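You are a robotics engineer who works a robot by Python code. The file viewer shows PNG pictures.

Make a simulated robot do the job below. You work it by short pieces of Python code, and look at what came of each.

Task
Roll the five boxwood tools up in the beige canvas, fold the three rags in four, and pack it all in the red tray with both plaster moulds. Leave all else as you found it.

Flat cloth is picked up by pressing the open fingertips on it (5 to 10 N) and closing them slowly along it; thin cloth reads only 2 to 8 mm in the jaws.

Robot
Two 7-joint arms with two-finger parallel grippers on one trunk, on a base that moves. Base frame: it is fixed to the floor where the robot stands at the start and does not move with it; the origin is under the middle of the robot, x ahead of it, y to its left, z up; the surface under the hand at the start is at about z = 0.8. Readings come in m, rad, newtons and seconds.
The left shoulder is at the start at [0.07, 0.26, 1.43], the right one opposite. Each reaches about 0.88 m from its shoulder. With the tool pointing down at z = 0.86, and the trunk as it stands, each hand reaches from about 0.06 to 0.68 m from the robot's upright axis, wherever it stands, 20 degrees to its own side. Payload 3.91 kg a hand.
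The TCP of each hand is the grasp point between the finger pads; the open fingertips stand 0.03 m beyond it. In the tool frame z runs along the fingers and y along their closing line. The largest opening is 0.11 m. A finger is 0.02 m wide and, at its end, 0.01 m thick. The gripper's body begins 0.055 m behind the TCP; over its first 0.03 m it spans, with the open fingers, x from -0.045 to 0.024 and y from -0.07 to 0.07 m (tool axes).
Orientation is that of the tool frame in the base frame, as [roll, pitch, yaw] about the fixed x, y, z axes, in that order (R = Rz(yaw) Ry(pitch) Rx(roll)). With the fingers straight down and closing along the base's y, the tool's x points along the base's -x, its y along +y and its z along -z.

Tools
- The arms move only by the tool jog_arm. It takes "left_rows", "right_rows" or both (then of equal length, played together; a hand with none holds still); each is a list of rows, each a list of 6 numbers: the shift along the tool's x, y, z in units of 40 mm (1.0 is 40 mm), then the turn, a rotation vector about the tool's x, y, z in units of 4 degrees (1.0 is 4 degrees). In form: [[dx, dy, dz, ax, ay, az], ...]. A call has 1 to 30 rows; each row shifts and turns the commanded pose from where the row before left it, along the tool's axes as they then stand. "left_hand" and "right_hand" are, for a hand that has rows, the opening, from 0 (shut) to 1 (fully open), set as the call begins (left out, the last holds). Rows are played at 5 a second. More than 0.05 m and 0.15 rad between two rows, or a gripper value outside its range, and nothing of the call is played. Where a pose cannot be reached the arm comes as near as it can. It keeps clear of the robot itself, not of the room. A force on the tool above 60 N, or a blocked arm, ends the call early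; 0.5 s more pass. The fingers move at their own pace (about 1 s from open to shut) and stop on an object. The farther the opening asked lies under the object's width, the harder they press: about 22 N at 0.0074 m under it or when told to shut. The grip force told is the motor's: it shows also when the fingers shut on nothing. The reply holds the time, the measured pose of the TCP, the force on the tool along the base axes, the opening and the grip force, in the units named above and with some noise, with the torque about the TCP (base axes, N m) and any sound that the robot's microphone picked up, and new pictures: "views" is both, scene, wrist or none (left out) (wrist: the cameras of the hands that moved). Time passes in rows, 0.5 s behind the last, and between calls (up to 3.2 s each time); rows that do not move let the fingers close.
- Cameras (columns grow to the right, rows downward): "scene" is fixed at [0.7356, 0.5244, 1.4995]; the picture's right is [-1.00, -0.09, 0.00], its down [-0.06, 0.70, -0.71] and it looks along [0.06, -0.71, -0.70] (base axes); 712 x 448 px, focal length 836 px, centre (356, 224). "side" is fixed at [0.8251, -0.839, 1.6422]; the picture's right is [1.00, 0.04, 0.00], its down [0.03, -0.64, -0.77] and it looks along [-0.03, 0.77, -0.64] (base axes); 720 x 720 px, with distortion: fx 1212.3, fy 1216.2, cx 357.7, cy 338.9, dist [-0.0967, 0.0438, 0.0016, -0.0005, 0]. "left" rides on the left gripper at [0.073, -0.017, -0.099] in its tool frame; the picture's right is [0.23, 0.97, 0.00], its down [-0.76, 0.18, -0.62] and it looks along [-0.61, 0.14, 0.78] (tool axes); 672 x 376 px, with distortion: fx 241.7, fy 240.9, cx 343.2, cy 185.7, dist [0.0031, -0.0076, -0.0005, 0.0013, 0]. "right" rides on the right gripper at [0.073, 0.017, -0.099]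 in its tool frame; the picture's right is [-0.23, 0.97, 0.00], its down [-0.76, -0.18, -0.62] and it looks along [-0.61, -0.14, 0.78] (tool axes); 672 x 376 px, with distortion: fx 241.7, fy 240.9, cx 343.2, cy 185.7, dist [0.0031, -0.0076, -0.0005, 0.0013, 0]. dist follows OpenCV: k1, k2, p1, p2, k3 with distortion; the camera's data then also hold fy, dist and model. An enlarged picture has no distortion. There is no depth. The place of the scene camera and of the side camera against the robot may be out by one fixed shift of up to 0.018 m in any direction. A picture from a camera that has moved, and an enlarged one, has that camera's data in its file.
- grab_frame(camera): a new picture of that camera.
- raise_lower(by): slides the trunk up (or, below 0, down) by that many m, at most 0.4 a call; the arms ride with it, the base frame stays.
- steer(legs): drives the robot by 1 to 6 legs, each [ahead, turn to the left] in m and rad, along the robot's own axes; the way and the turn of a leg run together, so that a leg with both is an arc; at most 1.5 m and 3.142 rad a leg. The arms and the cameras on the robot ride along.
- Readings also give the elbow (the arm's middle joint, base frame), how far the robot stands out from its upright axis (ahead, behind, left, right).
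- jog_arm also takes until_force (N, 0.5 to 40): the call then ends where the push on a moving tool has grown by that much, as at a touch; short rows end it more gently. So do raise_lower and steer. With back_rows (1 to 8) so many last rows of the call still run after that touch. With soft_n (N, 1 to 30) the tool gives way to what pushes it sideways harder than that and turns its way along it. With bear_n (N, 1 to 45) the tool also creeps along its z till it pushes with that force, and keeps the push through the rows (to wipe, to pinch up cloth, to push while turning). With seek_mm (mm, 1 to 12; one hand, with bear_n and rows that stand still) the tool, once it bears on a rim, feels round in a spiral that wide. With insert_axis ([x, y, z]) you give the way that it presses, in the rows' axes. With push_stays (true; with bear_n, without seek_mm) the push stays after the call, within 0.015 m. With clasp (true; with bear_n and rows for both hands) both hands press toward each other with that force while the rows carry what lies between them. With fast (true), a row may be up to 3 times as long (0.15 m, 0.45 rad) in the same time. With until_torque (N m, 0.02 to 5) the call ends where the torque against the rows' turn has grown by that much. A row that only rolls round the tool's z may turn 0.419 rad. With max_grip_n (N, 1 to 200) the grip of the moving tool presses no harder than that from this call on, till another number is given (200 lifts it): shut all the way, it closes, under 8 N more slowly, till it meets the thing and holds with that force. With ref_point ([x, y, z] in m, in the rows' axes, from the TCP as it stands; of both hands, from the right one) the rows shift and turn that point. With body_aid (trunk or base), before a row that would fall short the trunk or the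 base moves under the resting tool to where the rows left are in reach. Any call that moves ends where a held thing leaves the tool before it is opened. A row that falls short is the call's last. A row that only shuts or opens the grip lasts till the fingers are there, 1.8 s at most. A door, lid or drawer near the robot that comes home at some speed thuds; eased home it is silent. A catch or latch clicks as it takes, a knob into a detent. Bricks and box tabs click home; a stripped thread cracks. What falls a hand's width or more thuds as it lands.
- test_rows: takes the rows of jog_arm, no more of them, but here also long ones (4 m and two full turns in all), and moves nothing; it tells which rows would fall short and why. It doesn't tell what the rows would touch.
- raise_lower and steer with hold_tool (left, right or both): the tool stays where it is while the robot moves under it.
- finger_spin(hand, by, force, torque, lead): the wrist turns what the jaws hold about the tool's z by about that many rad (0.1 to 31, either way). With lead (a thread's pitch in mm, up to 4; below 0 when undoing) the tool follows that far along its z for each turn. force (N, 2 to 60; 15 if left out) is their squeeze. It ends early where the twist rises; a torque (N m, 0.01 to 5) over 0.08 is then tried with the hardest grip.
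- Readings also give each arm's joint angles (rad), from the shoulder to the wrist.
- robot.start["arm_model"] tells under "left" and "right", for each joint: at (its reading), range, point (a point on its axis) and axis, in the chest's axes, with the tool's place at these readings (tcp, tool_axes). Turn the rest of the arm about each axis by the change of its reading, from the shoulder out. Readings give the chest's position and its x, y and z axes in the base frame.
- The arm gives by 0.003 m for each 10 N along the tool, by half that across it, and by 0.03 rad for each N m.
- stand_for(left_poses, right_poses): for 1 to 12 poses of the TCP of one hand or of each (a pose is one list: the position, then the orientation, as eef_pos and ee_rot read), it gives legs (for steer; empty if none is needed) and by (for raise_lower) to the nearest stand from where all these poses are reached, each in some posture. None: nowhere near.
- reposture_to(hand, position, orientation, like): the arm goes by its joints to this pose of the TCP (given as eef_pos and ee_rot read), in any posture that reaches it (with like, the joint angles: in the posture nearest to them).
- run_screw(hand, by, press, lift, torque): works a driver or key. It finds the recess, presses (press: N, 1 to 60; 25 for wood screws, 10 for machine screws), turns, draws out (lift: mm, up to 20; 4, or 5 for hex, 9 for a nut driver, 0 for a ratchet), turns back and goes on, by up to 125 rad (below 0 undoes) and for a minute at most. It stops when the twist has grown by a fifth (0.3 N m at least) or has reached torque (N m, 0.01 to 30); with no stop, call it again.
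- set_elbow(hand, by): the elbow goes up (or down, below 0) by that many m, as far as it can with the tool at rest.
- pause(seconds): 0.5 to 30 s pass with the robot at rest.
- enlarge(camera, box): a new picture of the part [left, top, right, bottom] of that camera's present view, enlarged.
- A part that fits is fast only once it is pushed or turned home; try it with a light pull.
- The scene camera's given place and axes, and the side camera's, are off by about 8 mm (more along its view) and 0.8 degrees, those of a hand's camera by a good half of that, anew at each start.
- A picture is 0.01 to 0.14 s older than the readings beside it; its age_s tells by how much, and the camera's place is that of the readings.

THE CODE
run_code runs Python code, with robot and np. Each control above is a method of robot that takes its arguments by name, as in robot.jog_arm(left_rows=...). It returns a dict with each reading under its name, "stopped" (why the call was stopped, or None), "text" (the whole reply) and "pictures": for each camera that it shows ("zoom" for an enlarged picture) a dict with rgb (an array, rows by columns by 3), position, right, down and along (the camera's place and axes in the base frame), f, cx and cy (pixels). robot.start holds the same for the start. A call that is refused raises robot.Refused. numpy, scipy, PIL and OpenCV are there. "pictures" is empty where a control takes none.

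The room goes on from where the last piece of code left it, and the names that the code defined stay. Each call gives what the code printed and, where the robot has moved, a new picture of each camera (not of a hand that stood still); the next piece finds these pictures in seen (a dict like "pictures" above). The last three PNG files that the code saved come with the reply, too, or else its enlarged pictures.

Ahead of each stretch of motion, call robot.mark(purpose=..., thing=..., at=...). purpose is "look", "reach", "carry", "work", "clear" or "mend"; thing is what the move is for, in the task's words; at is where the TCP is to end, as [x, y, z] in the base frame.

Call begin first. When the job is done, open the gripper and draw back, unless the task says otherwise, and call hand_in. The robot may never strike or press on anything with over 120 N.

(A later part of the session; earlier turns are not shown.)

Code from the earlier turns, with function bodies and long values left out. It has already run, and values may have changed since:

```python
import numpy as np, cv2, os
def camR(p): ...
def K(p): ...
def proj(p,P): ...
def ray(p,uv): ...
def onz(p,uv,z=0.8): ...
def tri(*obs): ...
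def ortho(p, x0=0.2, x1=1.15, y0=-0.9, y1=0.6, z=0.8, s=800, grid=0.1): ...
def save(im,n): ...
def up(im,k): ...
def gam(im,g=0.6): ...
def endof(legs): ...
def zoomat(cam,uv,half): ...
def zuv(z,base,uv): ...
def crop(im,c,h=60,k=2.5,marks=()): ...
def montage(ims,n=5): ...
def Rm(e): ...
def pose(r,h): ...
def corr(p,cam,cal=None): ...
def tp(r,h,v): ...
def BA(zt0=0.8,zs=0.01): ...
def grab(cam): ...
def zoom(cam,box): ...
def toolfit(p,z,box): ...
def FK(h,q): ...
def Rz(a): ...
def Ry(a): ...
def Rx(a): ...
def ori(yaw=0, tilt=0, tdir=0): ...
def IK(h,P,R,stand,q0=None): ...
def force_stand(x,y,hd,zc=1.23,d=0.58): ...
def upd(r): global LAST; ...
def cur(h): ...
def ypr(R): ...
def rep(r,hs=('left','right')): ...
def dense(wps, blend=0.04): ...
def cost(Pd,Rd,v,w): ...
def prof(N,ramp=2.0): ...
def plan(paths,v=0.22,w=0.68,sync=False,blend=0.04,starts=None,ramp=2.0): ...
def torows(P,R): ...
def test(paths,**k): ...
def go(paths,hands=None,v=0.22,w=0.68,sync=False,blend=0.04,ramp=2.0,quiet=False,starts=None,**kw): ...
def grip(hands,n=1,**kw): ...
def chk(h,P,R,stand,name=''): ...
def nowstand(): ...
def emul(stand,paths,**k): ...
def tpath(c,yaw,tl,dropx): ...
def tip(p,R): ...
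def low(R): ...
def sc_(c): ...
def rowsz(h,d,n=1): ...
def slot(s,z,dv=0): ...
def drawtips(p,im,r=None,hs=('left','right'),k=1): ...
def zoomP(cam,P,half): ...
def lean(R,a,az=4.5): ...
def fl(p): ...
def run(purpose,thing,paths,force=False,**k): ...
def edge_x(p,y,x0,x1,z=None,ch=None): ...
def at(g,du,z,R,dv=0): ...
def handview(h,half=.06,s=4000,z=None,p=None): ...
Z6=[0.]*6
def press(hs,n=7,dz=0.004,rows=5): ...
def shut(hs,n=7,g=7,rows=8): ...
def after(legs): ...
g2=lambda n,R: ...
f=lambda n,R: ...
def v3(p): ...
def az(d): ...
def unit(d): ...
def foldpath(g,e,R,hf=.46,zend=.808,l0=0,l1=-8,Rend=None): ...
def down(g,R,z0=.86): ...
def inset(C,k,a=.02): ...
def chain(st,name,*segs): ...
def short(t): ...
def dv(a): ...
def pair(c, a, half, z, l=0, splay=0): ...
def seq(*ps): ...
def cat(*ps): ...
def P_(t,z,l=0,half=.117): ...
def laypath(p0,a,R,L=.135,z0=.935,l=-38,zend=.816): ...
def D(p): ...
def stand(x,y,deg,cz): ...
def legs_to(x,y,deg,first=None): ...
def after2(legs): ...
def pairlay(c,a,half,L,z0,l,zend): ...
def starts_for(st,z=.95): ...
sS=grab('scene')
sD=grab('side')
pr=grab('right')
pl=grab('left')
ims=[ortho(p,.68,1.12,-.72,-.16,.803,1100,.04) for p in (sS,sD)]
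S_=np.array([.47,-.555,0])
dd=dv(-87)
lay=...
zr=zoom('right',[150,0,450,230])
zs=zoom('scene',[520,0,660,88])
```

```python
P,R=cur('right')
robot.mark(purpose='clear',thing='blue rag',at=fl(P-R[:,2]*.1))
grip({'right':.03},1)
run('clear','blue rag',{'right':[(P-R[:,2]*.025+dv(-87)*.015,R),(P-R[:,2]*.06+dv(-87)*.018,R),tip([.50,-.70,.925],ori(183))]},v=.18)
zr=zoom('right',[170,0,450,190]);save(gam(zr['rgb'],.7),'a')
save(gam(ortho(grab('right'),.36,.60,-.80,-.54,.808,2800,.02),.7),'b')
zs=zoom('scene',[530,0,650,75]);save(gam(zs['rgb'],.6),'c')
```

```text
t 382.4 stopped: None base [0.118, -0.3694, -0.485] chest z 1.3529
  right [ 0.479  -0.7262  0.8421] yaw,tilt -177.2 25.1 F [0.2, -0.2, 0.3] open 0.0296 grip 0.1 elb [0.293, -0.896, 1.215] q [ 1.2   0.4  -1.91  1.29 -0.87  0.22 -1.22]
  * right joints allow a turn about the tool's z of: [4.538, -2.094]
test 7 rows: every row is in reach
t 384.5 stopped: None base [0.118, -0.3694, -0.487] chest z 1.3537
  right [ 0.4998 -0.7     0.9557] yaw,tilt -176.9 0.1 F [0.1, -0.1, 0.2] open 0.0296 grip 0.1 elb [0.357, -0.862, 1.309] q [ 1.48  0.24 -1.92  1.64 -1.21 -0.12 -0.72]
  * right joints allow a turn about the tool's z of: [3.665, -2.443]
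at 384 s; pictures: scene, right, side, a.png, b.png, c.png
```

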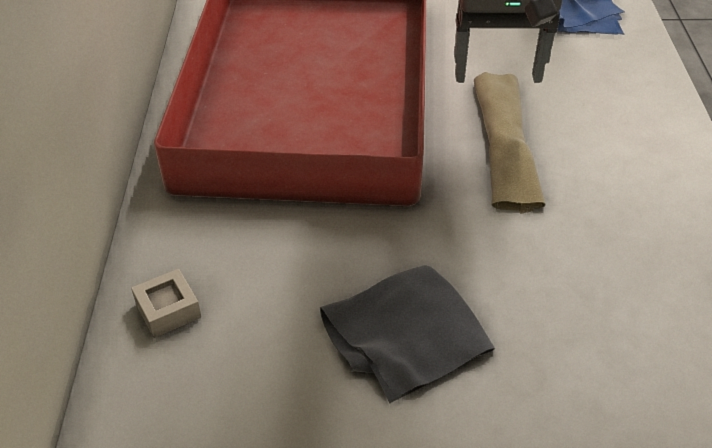

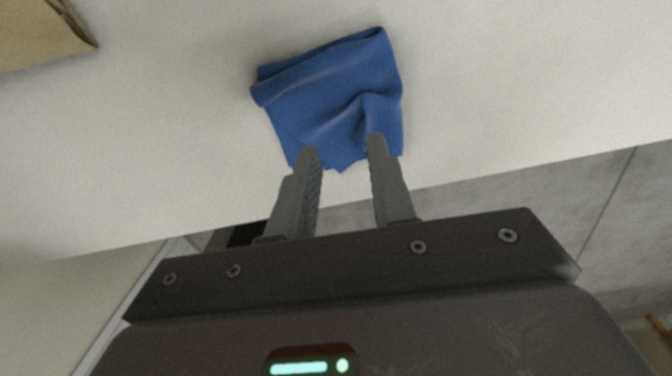

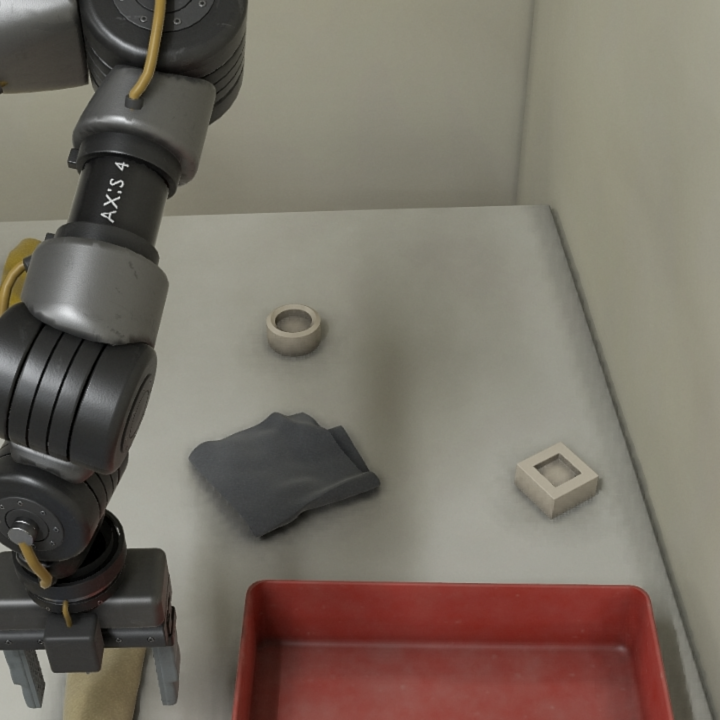

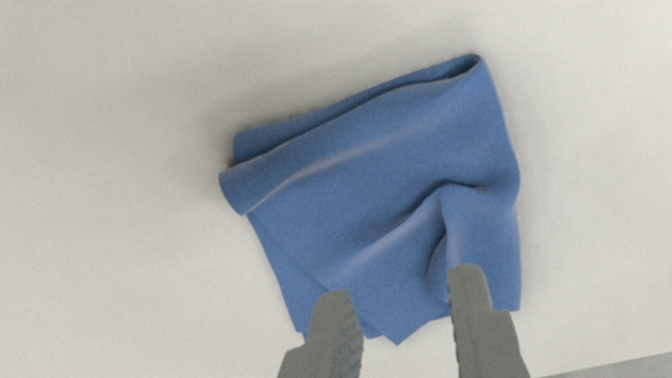

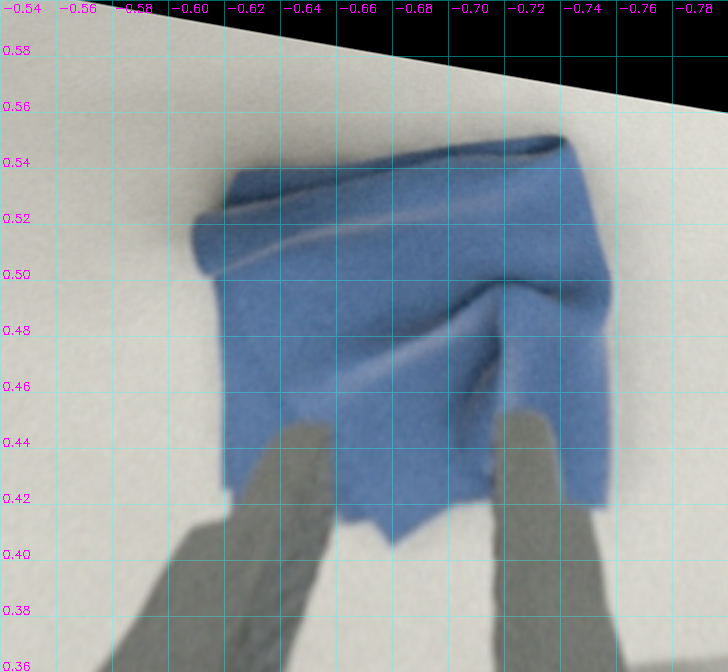

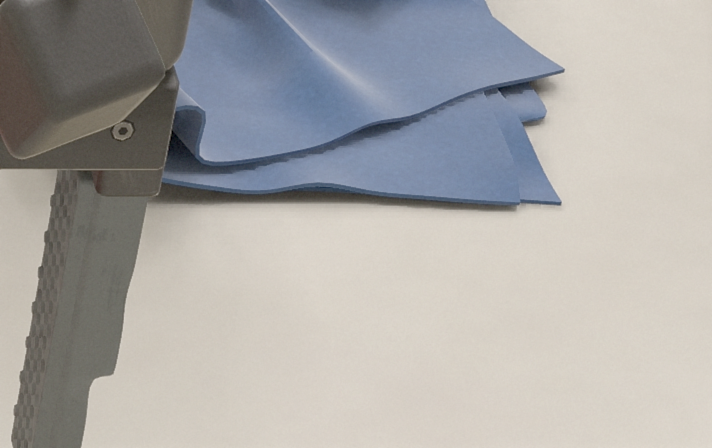

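```python
print('top tip',tri((zs,(565,70)),(zr,(397,345))))
print('round tip',tri((zs,(546,116)),(zr,(370,337))),onz(zs,(546,118),.802))
print('c3',tri((zs,(519,206)),(zr,(296,332))),'c2',onz(zs,(561,203),.801))
z2=zoom('scene',[585,0,635,40]);save(gam(z2['rgb'],.6),'a')
z3=zoom('right',[280,80,410,190]);save(gam(z3['rgb'],.7),'b')
```

```text
top tip (array([ 0.4012, -0.6793,  0.8041]), array([0.0002, 0.0002]))
round tip (array([ 0.4075, -0.6625,  0.7999]), array([0.0002, 0.0002])) [ 0.40838187 -0.6582049   0.802     ]
c3 (array([ 0.4203, -0.6165,  0.8008]), array([0.0003, 0.0003])) c2 [ 0.40957419 -0.61839914  0.801     ]
at 384 s; pictures: a.png, b.png
```

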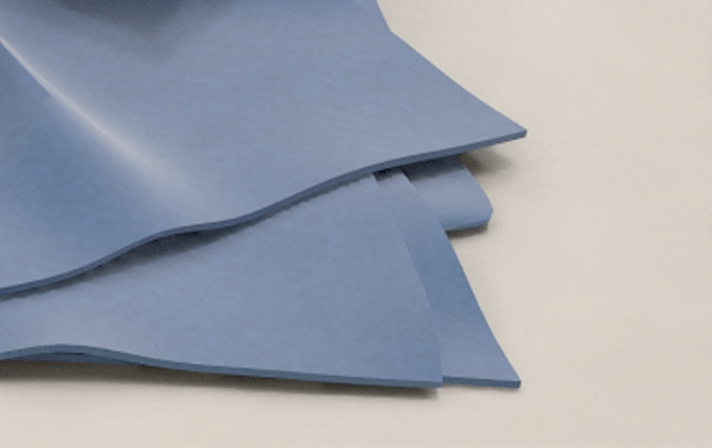

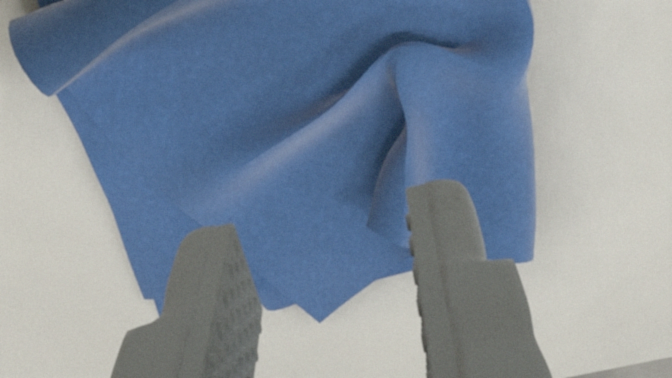

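```python
cb5=np.array([.452,-.669,0]);Rb5=ori(122)
run('mend','blue rag',{'right':[tip(cb5+[.005,-.003,.86],ori(135)),tip(cb5+[0,0,.818],Rb5)]},hands={'right':.032},v=.15)
save(gam(handview('right',.09,3800,z=.806),.7),'a')
zs=zoom('scene',[540,0,650,70]);save(gam(zs['rgb'],.6),'c')
```

```text
test 10 rows: every row is in reach
t 386.8 stopped: None base [0.118, -0.3694, -0.485] chest z 1.3537
  right [ 0.4516 -0.6682  0.8472] yaw,tilt 121.8 0.1 F [0.3, 0.4, 0.3] open 0.0326 grip 0.0 elb [0.33, -0.848, 1.201] q [ 1.17  0.24 -1.86  1.58 -1.19 -0.39  0.27]
  * right joints allow a turn about the tool's z of: [2.793, -3.491]
at 387 s; pictures: scene, right, side, a.png, c.png
```

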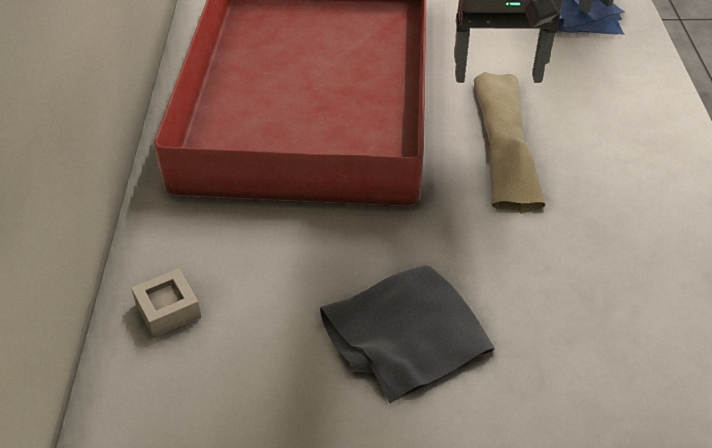

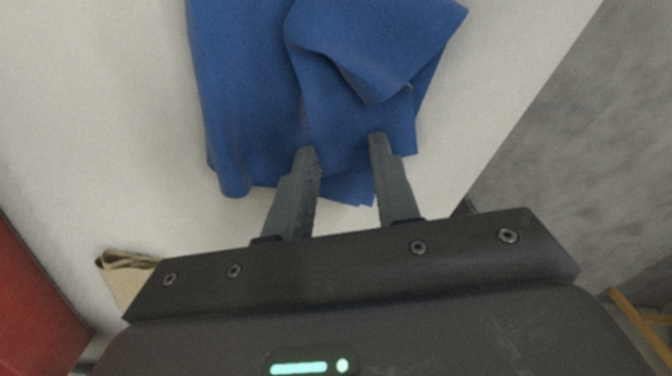

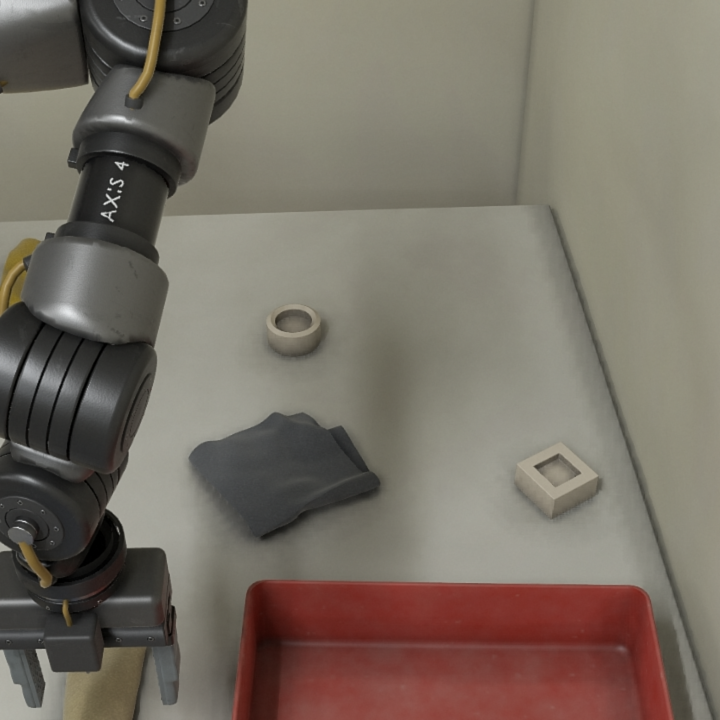

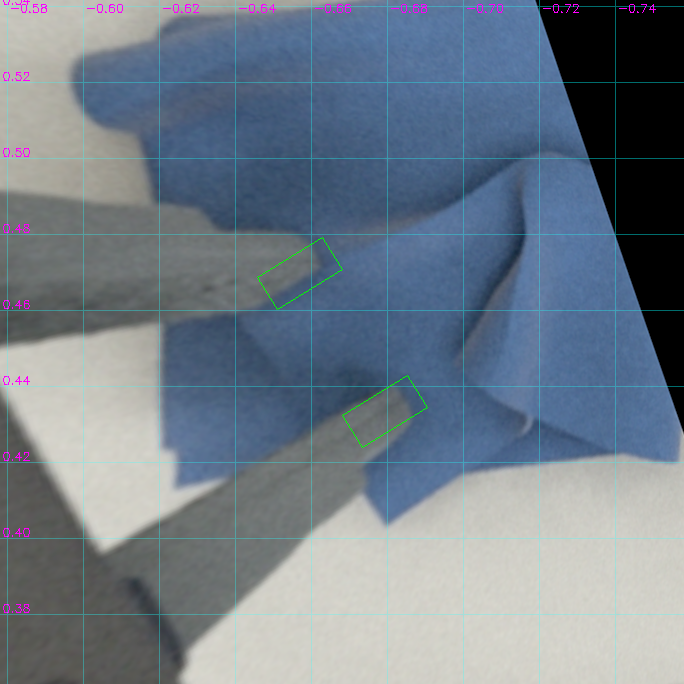

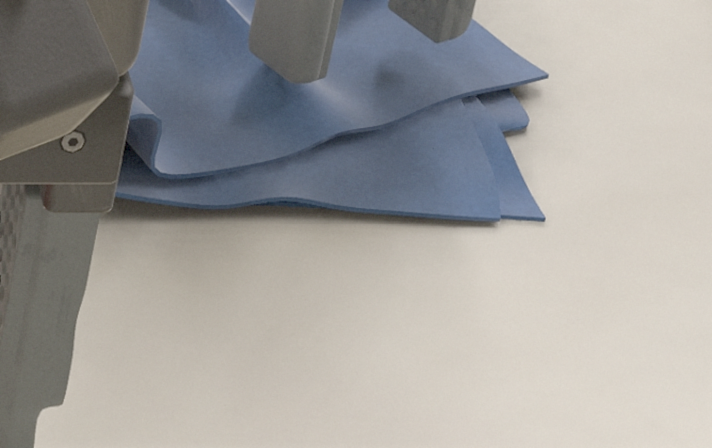

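```python
cb5=cb5+.004*dv(32)
go({'right':[tip(cb5+[0,0,.809],Rb5)]},v=.1,quiet=True)
press(['right'],n=3,dz=.004,rows=3); r=shut(['right'],n=3,g=7.5,rows=3)
save(gam(handview('right',.09,3800,z=.806),.7),'a')
zs=zoom('scene',[540,0,650,70]);save(gam(zs['rgb'],.6),'c')
```

```text
t 388.6 stopped: None base [0.118, -0.3694, -0.485] chest z 1.3538
  right [ 0.4555 -0.6667  0.8346] yaw,tilt 121.9 0.2 F [-0.1, -0.1, 4.2] open 0.03 grip 0.2 elb [0.331, -0.842, 1.194] q [ 1.15  0.23 -1.86  1.52 -1.17 -0.39  0.23]
  * right joints allow a turn about the tool's z of: [2.967, -3.491]
t 391.9 stopped: None base [0.118, -0.3694, -0.485] chest z 1.3537
  right [ 0.4561 -0.6665  0.8349] yaw,tilt 122.4 0.1 F [-0.6, 0.0, 3.8] open 0.003 grip 7.1 elb [0.331, -0.842, 1.194] q [ 1.15  0.23 -1.86  1.52 -1.16 -0.39  0.22]
  * right joints allow a turn about the tool's z of: [2.967, -3.491]
at 392 s; pictures: scene, right, side, a.png, c.png
```

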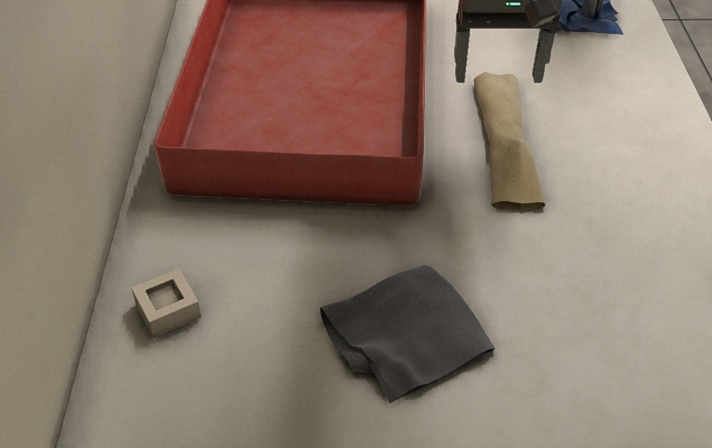

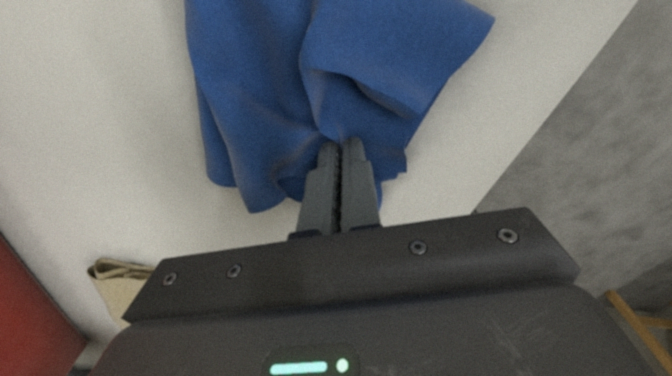

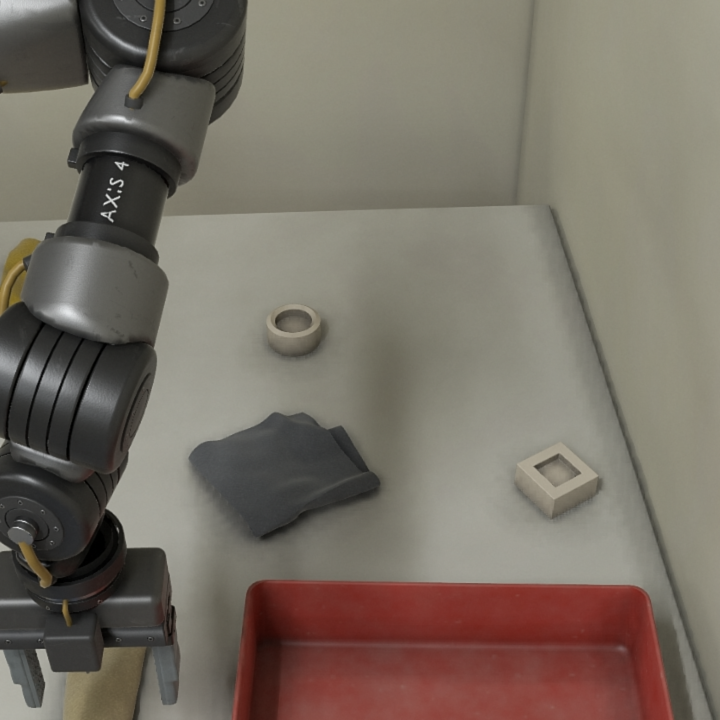

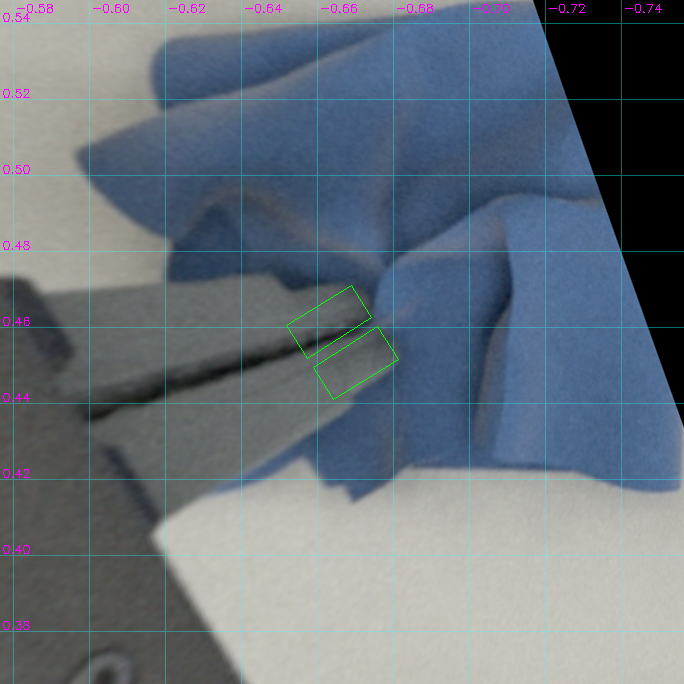

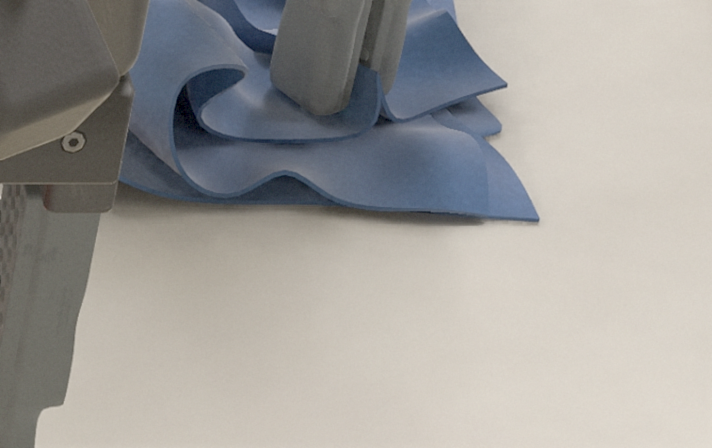

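```python
run('mend','blue rag',{'right':[tip([.458,-.662,.816],ori(117)),tip([.465,-.645,.818],ori(104)),tip([.468,-.629,.811],ori(92))]},v=.08,w=.4,blend=.01)
save(gam(handview('right',.10,3500,z=.806),.7),'a')
zs=zoom('scene',[540,0,650,70]);save(gam(zs['rgb'],.6),'c')
```

```text
test 9 rows: every row is in reach
t 394.0 stopped: None base [0.118, -0.3694, -0.485] chest z 1.3537
  right [ 0.4677 -0.6292  0.8397] yaw,tilt 91.7 0.4 F [0.2, -0.3, 0.2] open 0.0026 grip 6.4 elb [0.339, -0.815, 1.175] q [ 1.09  0.16 -1.75  1.48 -1.26 -0.44  0.78]
  * right joints allow a turn about the tool's z of: [2.269, -4.189]
at 394 s; pictures: scene, right, side, a.png, c.png
```

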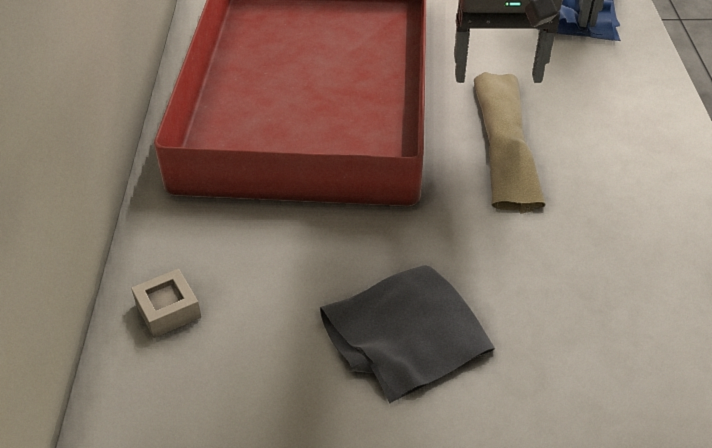

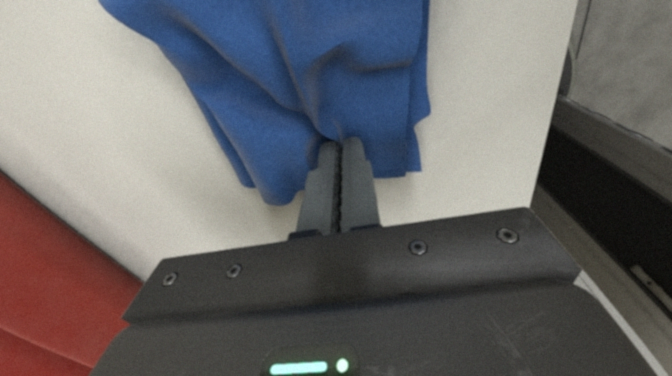

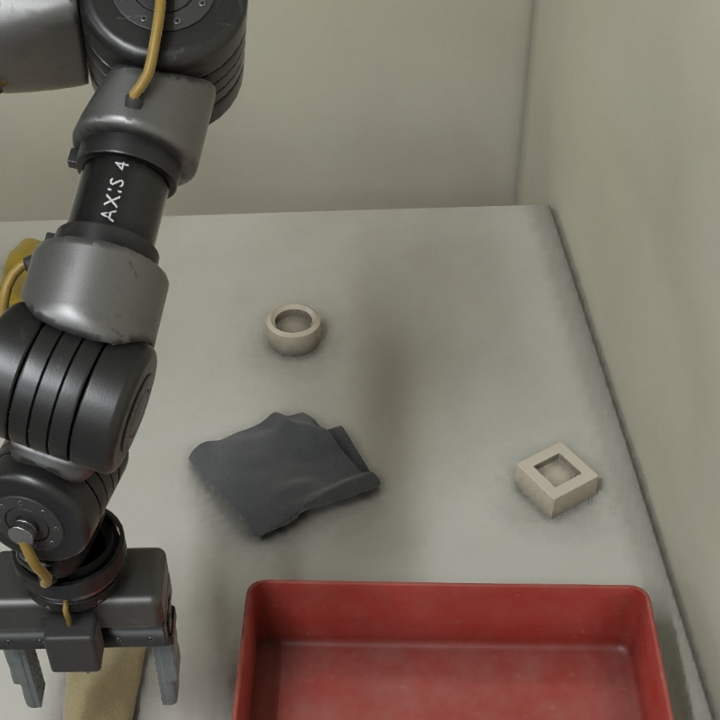

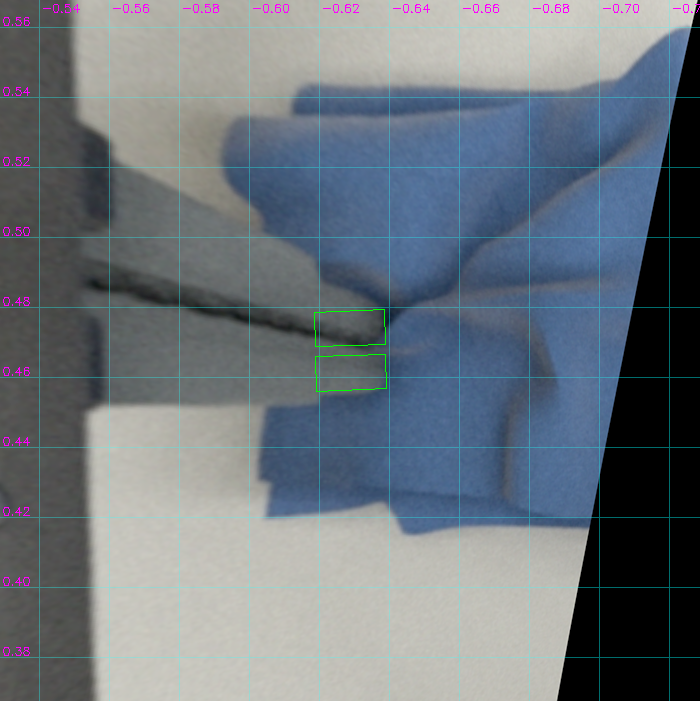

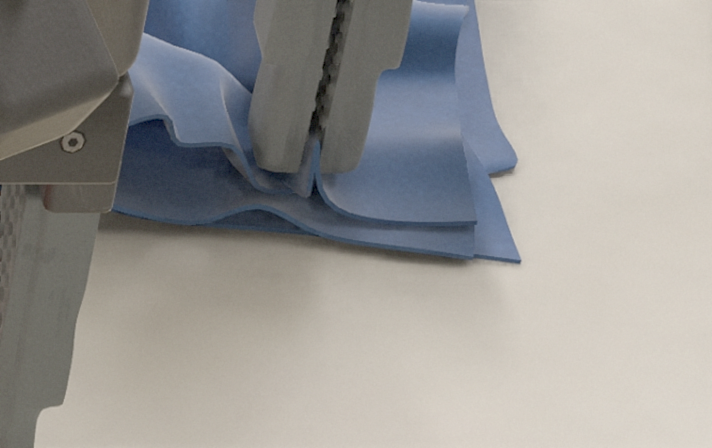

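```python
robot.mark(purpose='clear',thing='blue rag',at=[.48,-.70,.92])
go({'right':[tip([.468,-.628,.807],ori(92))]},v=.1,quiet=True)
grip({'right':.028},2)
run('clear','blue rag',{'right':[tip([.468,-.63,.84],ori(92)),tip([.485,-.70,.89],ori(178))]},v=.15)
zr=zoom('right',[150,0,470,200]);save(gam(zr['rgb'],.7),'a')
save(gam(ortho(grab('right'),.36,.60,-.80,-.54,.808,2800,.02),.7),'b')
zs=zoom('scene',[540,0,650,70]);save(gam(zs['rgb'],.6),'c')
```

```text
t 395.6 stopped: None base [0.118, -0.3694, -0.485] chest z 1.3537
  right [ 0.4679 -0.628   0.8374] yaw,tilt 92.1 0.1 F [0.0, -0.4, 0.0] open 0.0278 grip 0.1 elb [0.34, -0.812, 1.174] q [ 1.09  0.15 -1.75  1.47 -1.26 -0.45  0.77]
  * right joints allow a turn about the tool's z of: [2.269, -4.189]
test 14 rows: every row is in reach
t 398.9 stopped: None base [0.118, -0.3694, -0.485] chest z 1.3541
  right [ 0.4851 -0.6998  0.9201] yaw,tilt 177.8 0.3 F [0.0, 0.2, -0.1] open 0.0278 grip 0.0 elb [0.356, -0.86, 1.297] q [ 1.45  0.23 -2.03  1.65 -1.09 -0.15 -0.62]
  * right joints allow a turn about the tool's z of: [3.665, -2.618]
at 399 s; pictures: scene, right, side, a.png, b.png, c.png
```

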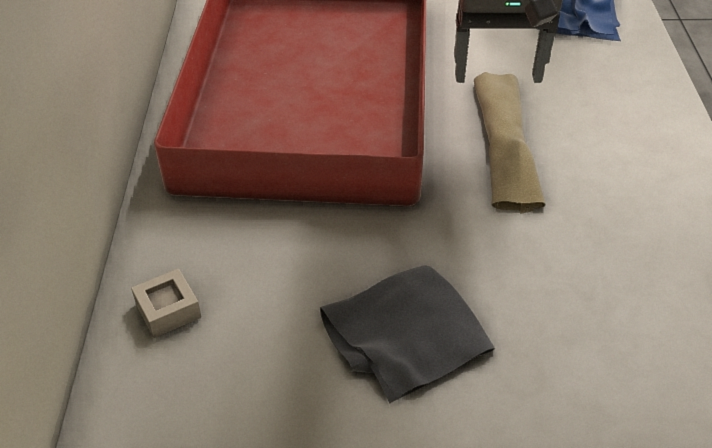

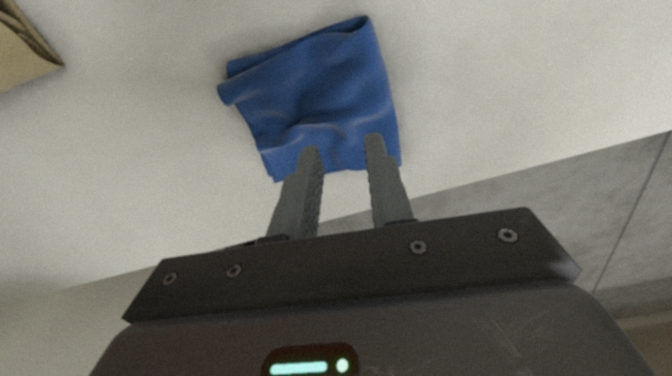

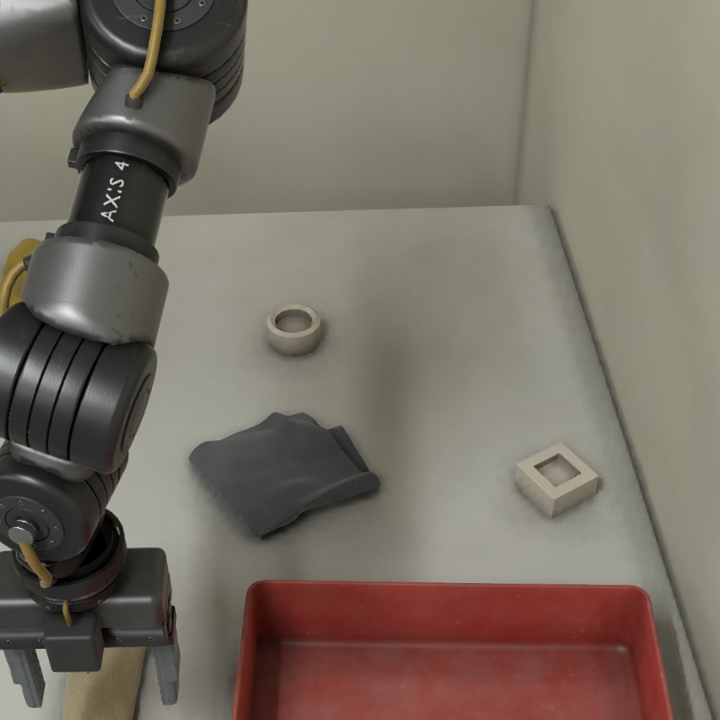

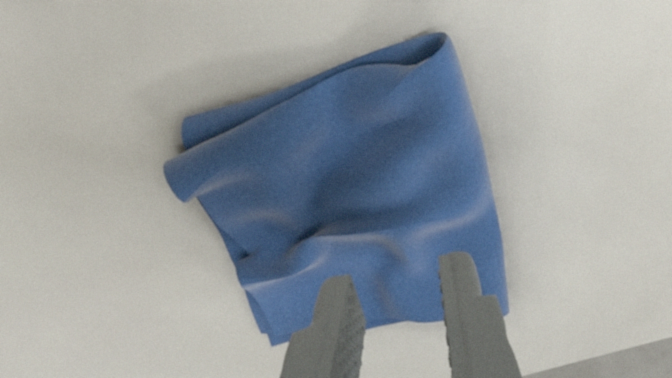

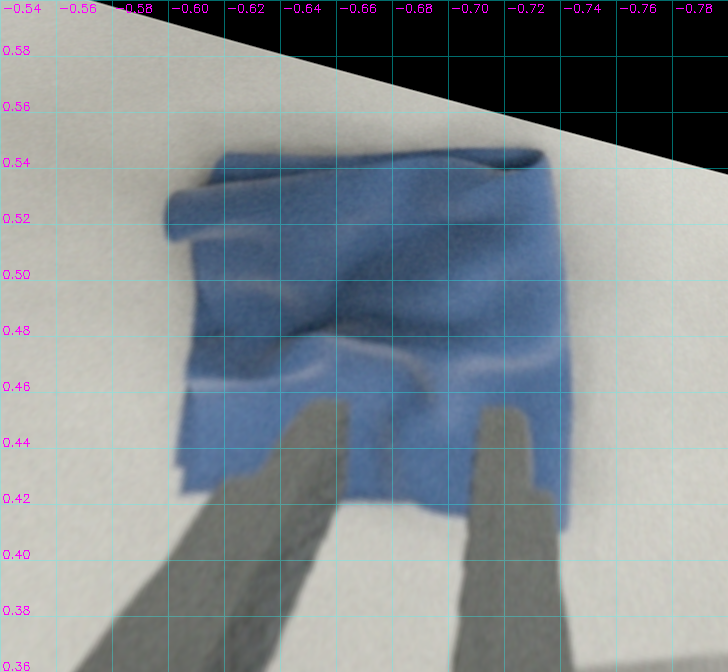

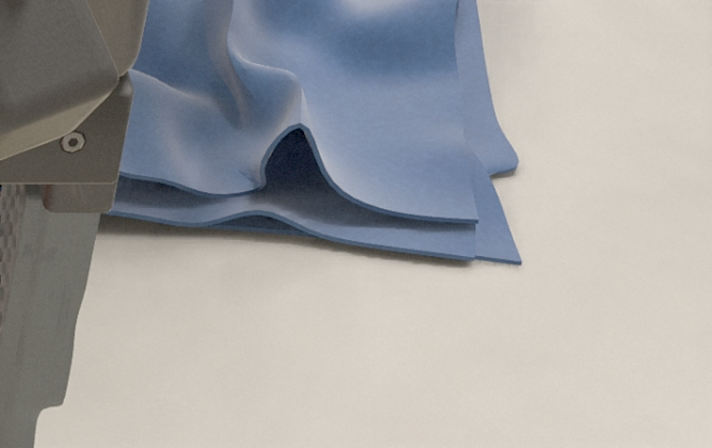

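```python
pl=grab('left');sS=grab('scene')
save(gam(montage([ortho(p,.52,.70,-.52,-.16,.815,1800,.02) for p in (pl,sS)],2),.7),'a')
st=(0.30,-.376,-15,1.353)
def E(name,paths,st=st): print(name,end=' ');return emul(st,paths)
E('roll',{'left':[tip([.80,-.42,.96],ori(-88.7)),tip([.91,-.46,.93],lean(ori(-88.7),10,1)),tip([.91,-.46,.84],lean(ori(-88.7),10,1)),tip([.965,-.46,.808],lean(ori(-88.7),12,1))]})
E('slot1',{'left':[tip([.66,-.28,.95],ori(-88.7)),tip([.73,-.29,.9],lean(ori(-88.7),-15,1)),tip([.85,-.29,.818],lean(ori(-88.7),-20,1))]})
E('slot2',{'left':[tip([.66,-.43,.95],ori(-88.7)),tip([.73,-.44,.9],lean(ori(-88.7),-15,1)),tip([.85,-.44,.818],lean(ori(-88.7),-20,1))]})
E('blue x',{'right':[tip([.66,-.595,.95],ori(271)),tip([.73,-.595,.9],lean(ori(271),-15,1)),tip([.85,-.595,.818],lean(ori(271),-12,1))]})
E('blue y',{'right':[tip([.7,-.76,.96],ori(90)),tip([.81,-.75,.95],ori(1)),tip([.81,-.67,.9],lean(ori(1),-15,91)),tip([.81,-.555,.818],lean(ori(1),-20,91))]})
E('square',{'left':[tip([.9,-.1,.93],ori(-54)),tip([.981,-.019,.806],ori(-54))]})
E('yellow',{'left':[tip([.7,-.05,.95],ori(-120)),tip([.44,.235,.9],ori(-176)),tip([.44,.235,.803],ori(-176))]})
E('grey',{'left':[tip([.73,-.03,.9],ori(-140)),tip([.73,-.03,.803],ori(-140))]})
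```

```text
roll test 12 rows: every row is in reach
slot1 test 11 rows: every row is in reach
slot2 test 13 rows: every row is in reach
blue x test 18 rows: right hand would fall short: row 17, 18 (row 17: joint 3 at its end (1 is at the shoulder); short by 0.013 m and 0.0 rad; another posture of the arm reaches the last pose; with body_aid the robot looks for a place from which the rows are in reach)
blue y test 32 rows: every row is in reach
square test 10 rows: every row is in reach
yellow test 19 rows: every row is in reach
grey test 13 rows: every row is in reach
at 399 s; pictures: scene, side, a.png
```

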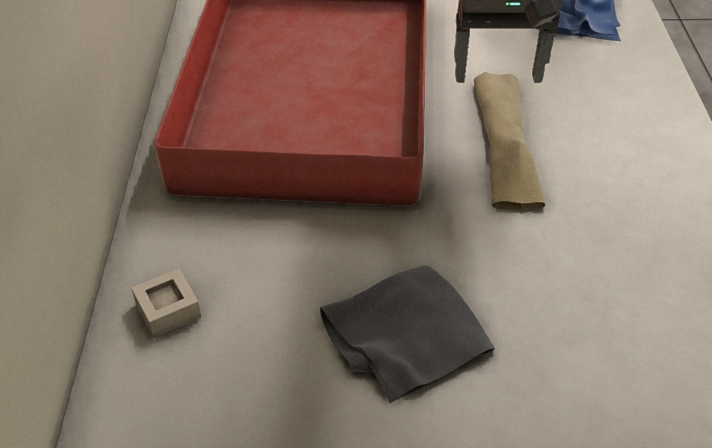

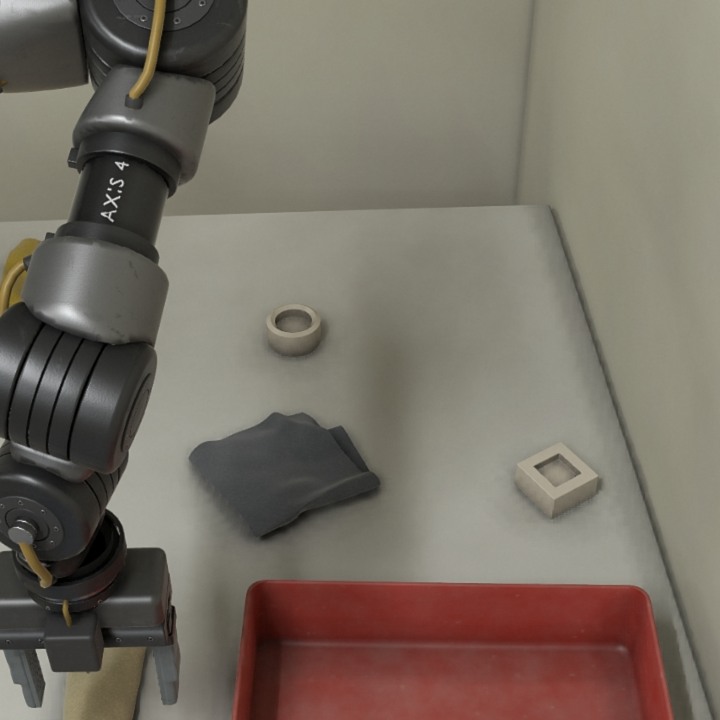

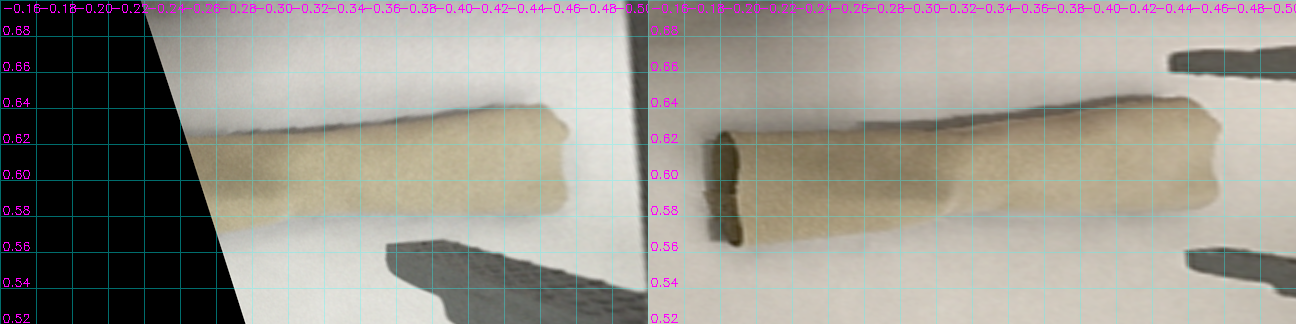

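```python
cr_=np.array([.606,-.337,0]);Rr=ori(-85.5)
cb6=np.array([.481,-.7245,0]);Rb6=ori(178)
run('reach','canvas roll',{'left':[tip(cr_+[0,0,.86],Rr),tip(cr_+[0,0,.804],Rr)],'right':[tip(cb6+[0,0,.85],Rb6),tip(cb6+[0,0,.812],Rb6)]},hands={'right':.045},v=.14)
save(gam(montage([handview('left',.07,3500,z=.81),handview('right',.07,3500,z=.806)],2),.7),'a')
```

```text
test 6 rows: every row is in reach
t 400.5 stopped: None base [0.118, -0.3694, -0.485] chest z 1.3537
  left [ 0.6055 -0.3374  0.8335] yaw,tilt -85.5 0.1 F [-0.2, -0.3, 0.0] open 0.084 grip 0.1 elb [0.664, -0.158, 1.241] q [ 1.27  0.58 -2.12  1.76 -0.91 -0.37  1.69]
  right [ 0.4809 -0.7245  0.8414] yaw,tilt 178.0 0.4 F [0.0, -0.1, 0.2] open 0.0448 grip 0.0 elb [0.343, -0.857, 1.244] q [ 1.31  0.24 -2.09  1.44 -0.96 -0.17 -0.81]
  * left joints allow a turn about the tool's z of: [4.712, -1.396] | right joints allow a turn about the tool's z of: [4.014, -2.443]
at 401 s; pictures: scene, right, left, side, a.png
```

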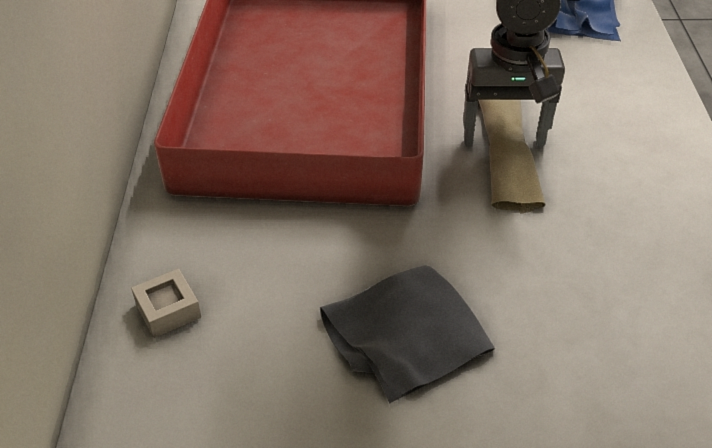

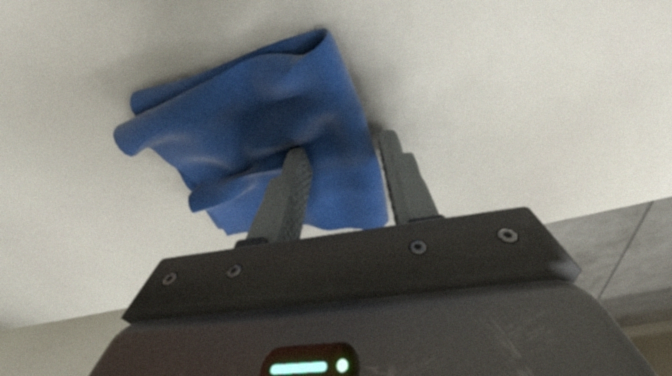

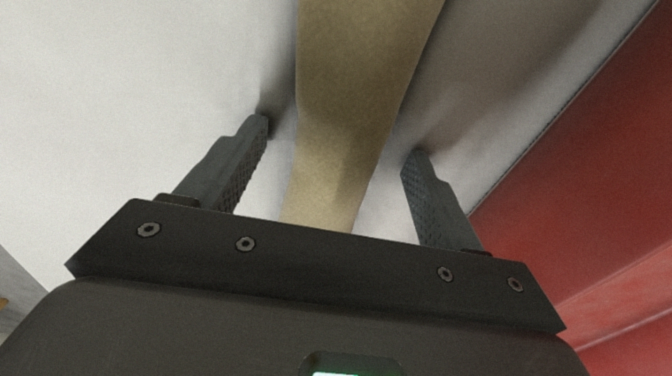

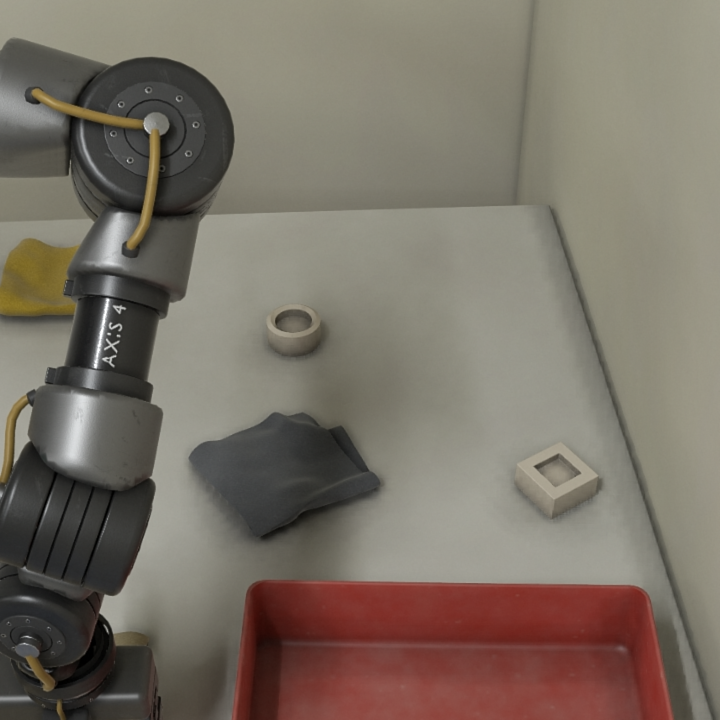

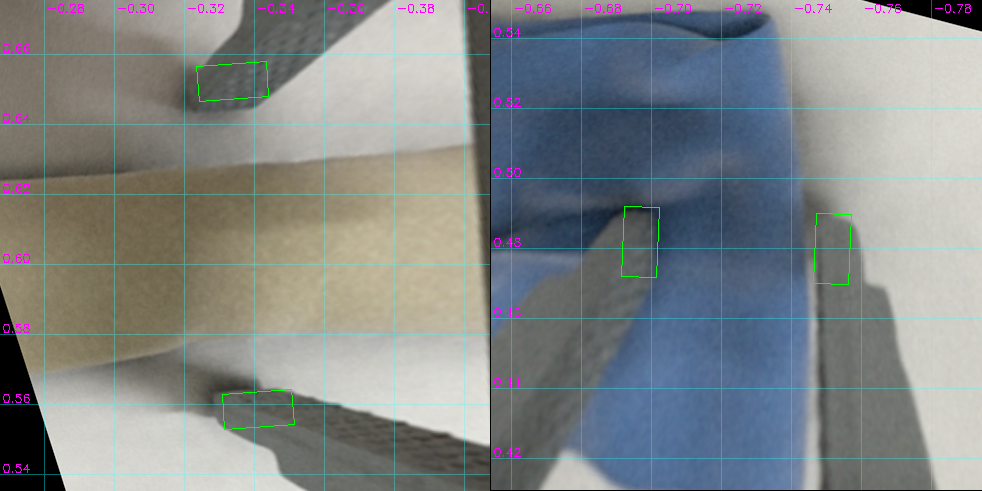

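```python
robot.mark(purpose='reach',thing='canvas roll',at=fl(cur('left')[0]))
grip({'left':0},3,max_grip_n=7)
robot.mark(purpose='reach',thing='blue rag',at=fl(cb6+[0,0,.834]))
press(['right'],n=6,dz=.007,rows=4)
r=upd(robot.jog_arm(right_rows=[Z6]*3,right_hand=.014/.11,bear_n=6,max_grip_n=7.5));rep(r)
zr=zoom('right',[140,10,460,250]);save(gam(zr['rgb'],.7),'a')
zs=zoom('scene',[540,0,650,70]);save(gam(zs['rgb'],.6),'c')
```

```text
t 404.9 stopped: None base [0.118, -0.3694, -0.485] chest z 1.3537
  left [ 0.6061 -0.3377  0.8343] yaw,tilt -85.6 0.2 F [-0.5, 0.0, 0.7] open 0.0307 grip 3.6 elb [0.664, -0.158, 1.241] q [ 1.27  0.58 -2.11  1.76 -0.91 -0.37  1.7 ]
  * left joints allow a turn about the tool's z of: [4.712, -1.396]
t 406.4 stopped: None base [0.118, -0.3694, -0.487] chest z 1.3537
  right [ 0.4808 -0.7245  0.833 ] yaw,tilt 178.1 0.5 F [-0.6, -0.3, 5.6] open 0.0448 grip 0.1 elb [0.343, -0.855, 1.237] q [ 1.3   0.23 -2.1   1.42 -0.95 -0.17 -0.83]
  * right joints allow a turn about the tool's z of: [4.189, -2.443]
t 409.8 stopped: None base [0.118, -0.3694, -0.485] chest z 1.3537
  left [ 0.6056 -0.3369  0.8341] yaw,tilt -85.6 0.1 F [-0.1, -0.2, -0.1] open 0.03 grip 6.1 elb [0.664, -0.157, 1.241] q [ 1.27  0.58 -2.11  1.76 -0.91 -0.37  1.69]
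  right [ 0.481  -0.7243  0.8333] yaw,tilt 178.3 0.0 F [0.2, -0.4, 5.8] open 0.0144 grip 3.0 elb [0.343, -0.854, 1.238] q [ 1.3   0.23 -2.1   1.42 -0.95 -0.18 -0.83]
  * right joints allow a turn about the tool's z of: [4.189, -2.443]
at 410 s; pictures: scene, right, left, side, a.png, c.png
```

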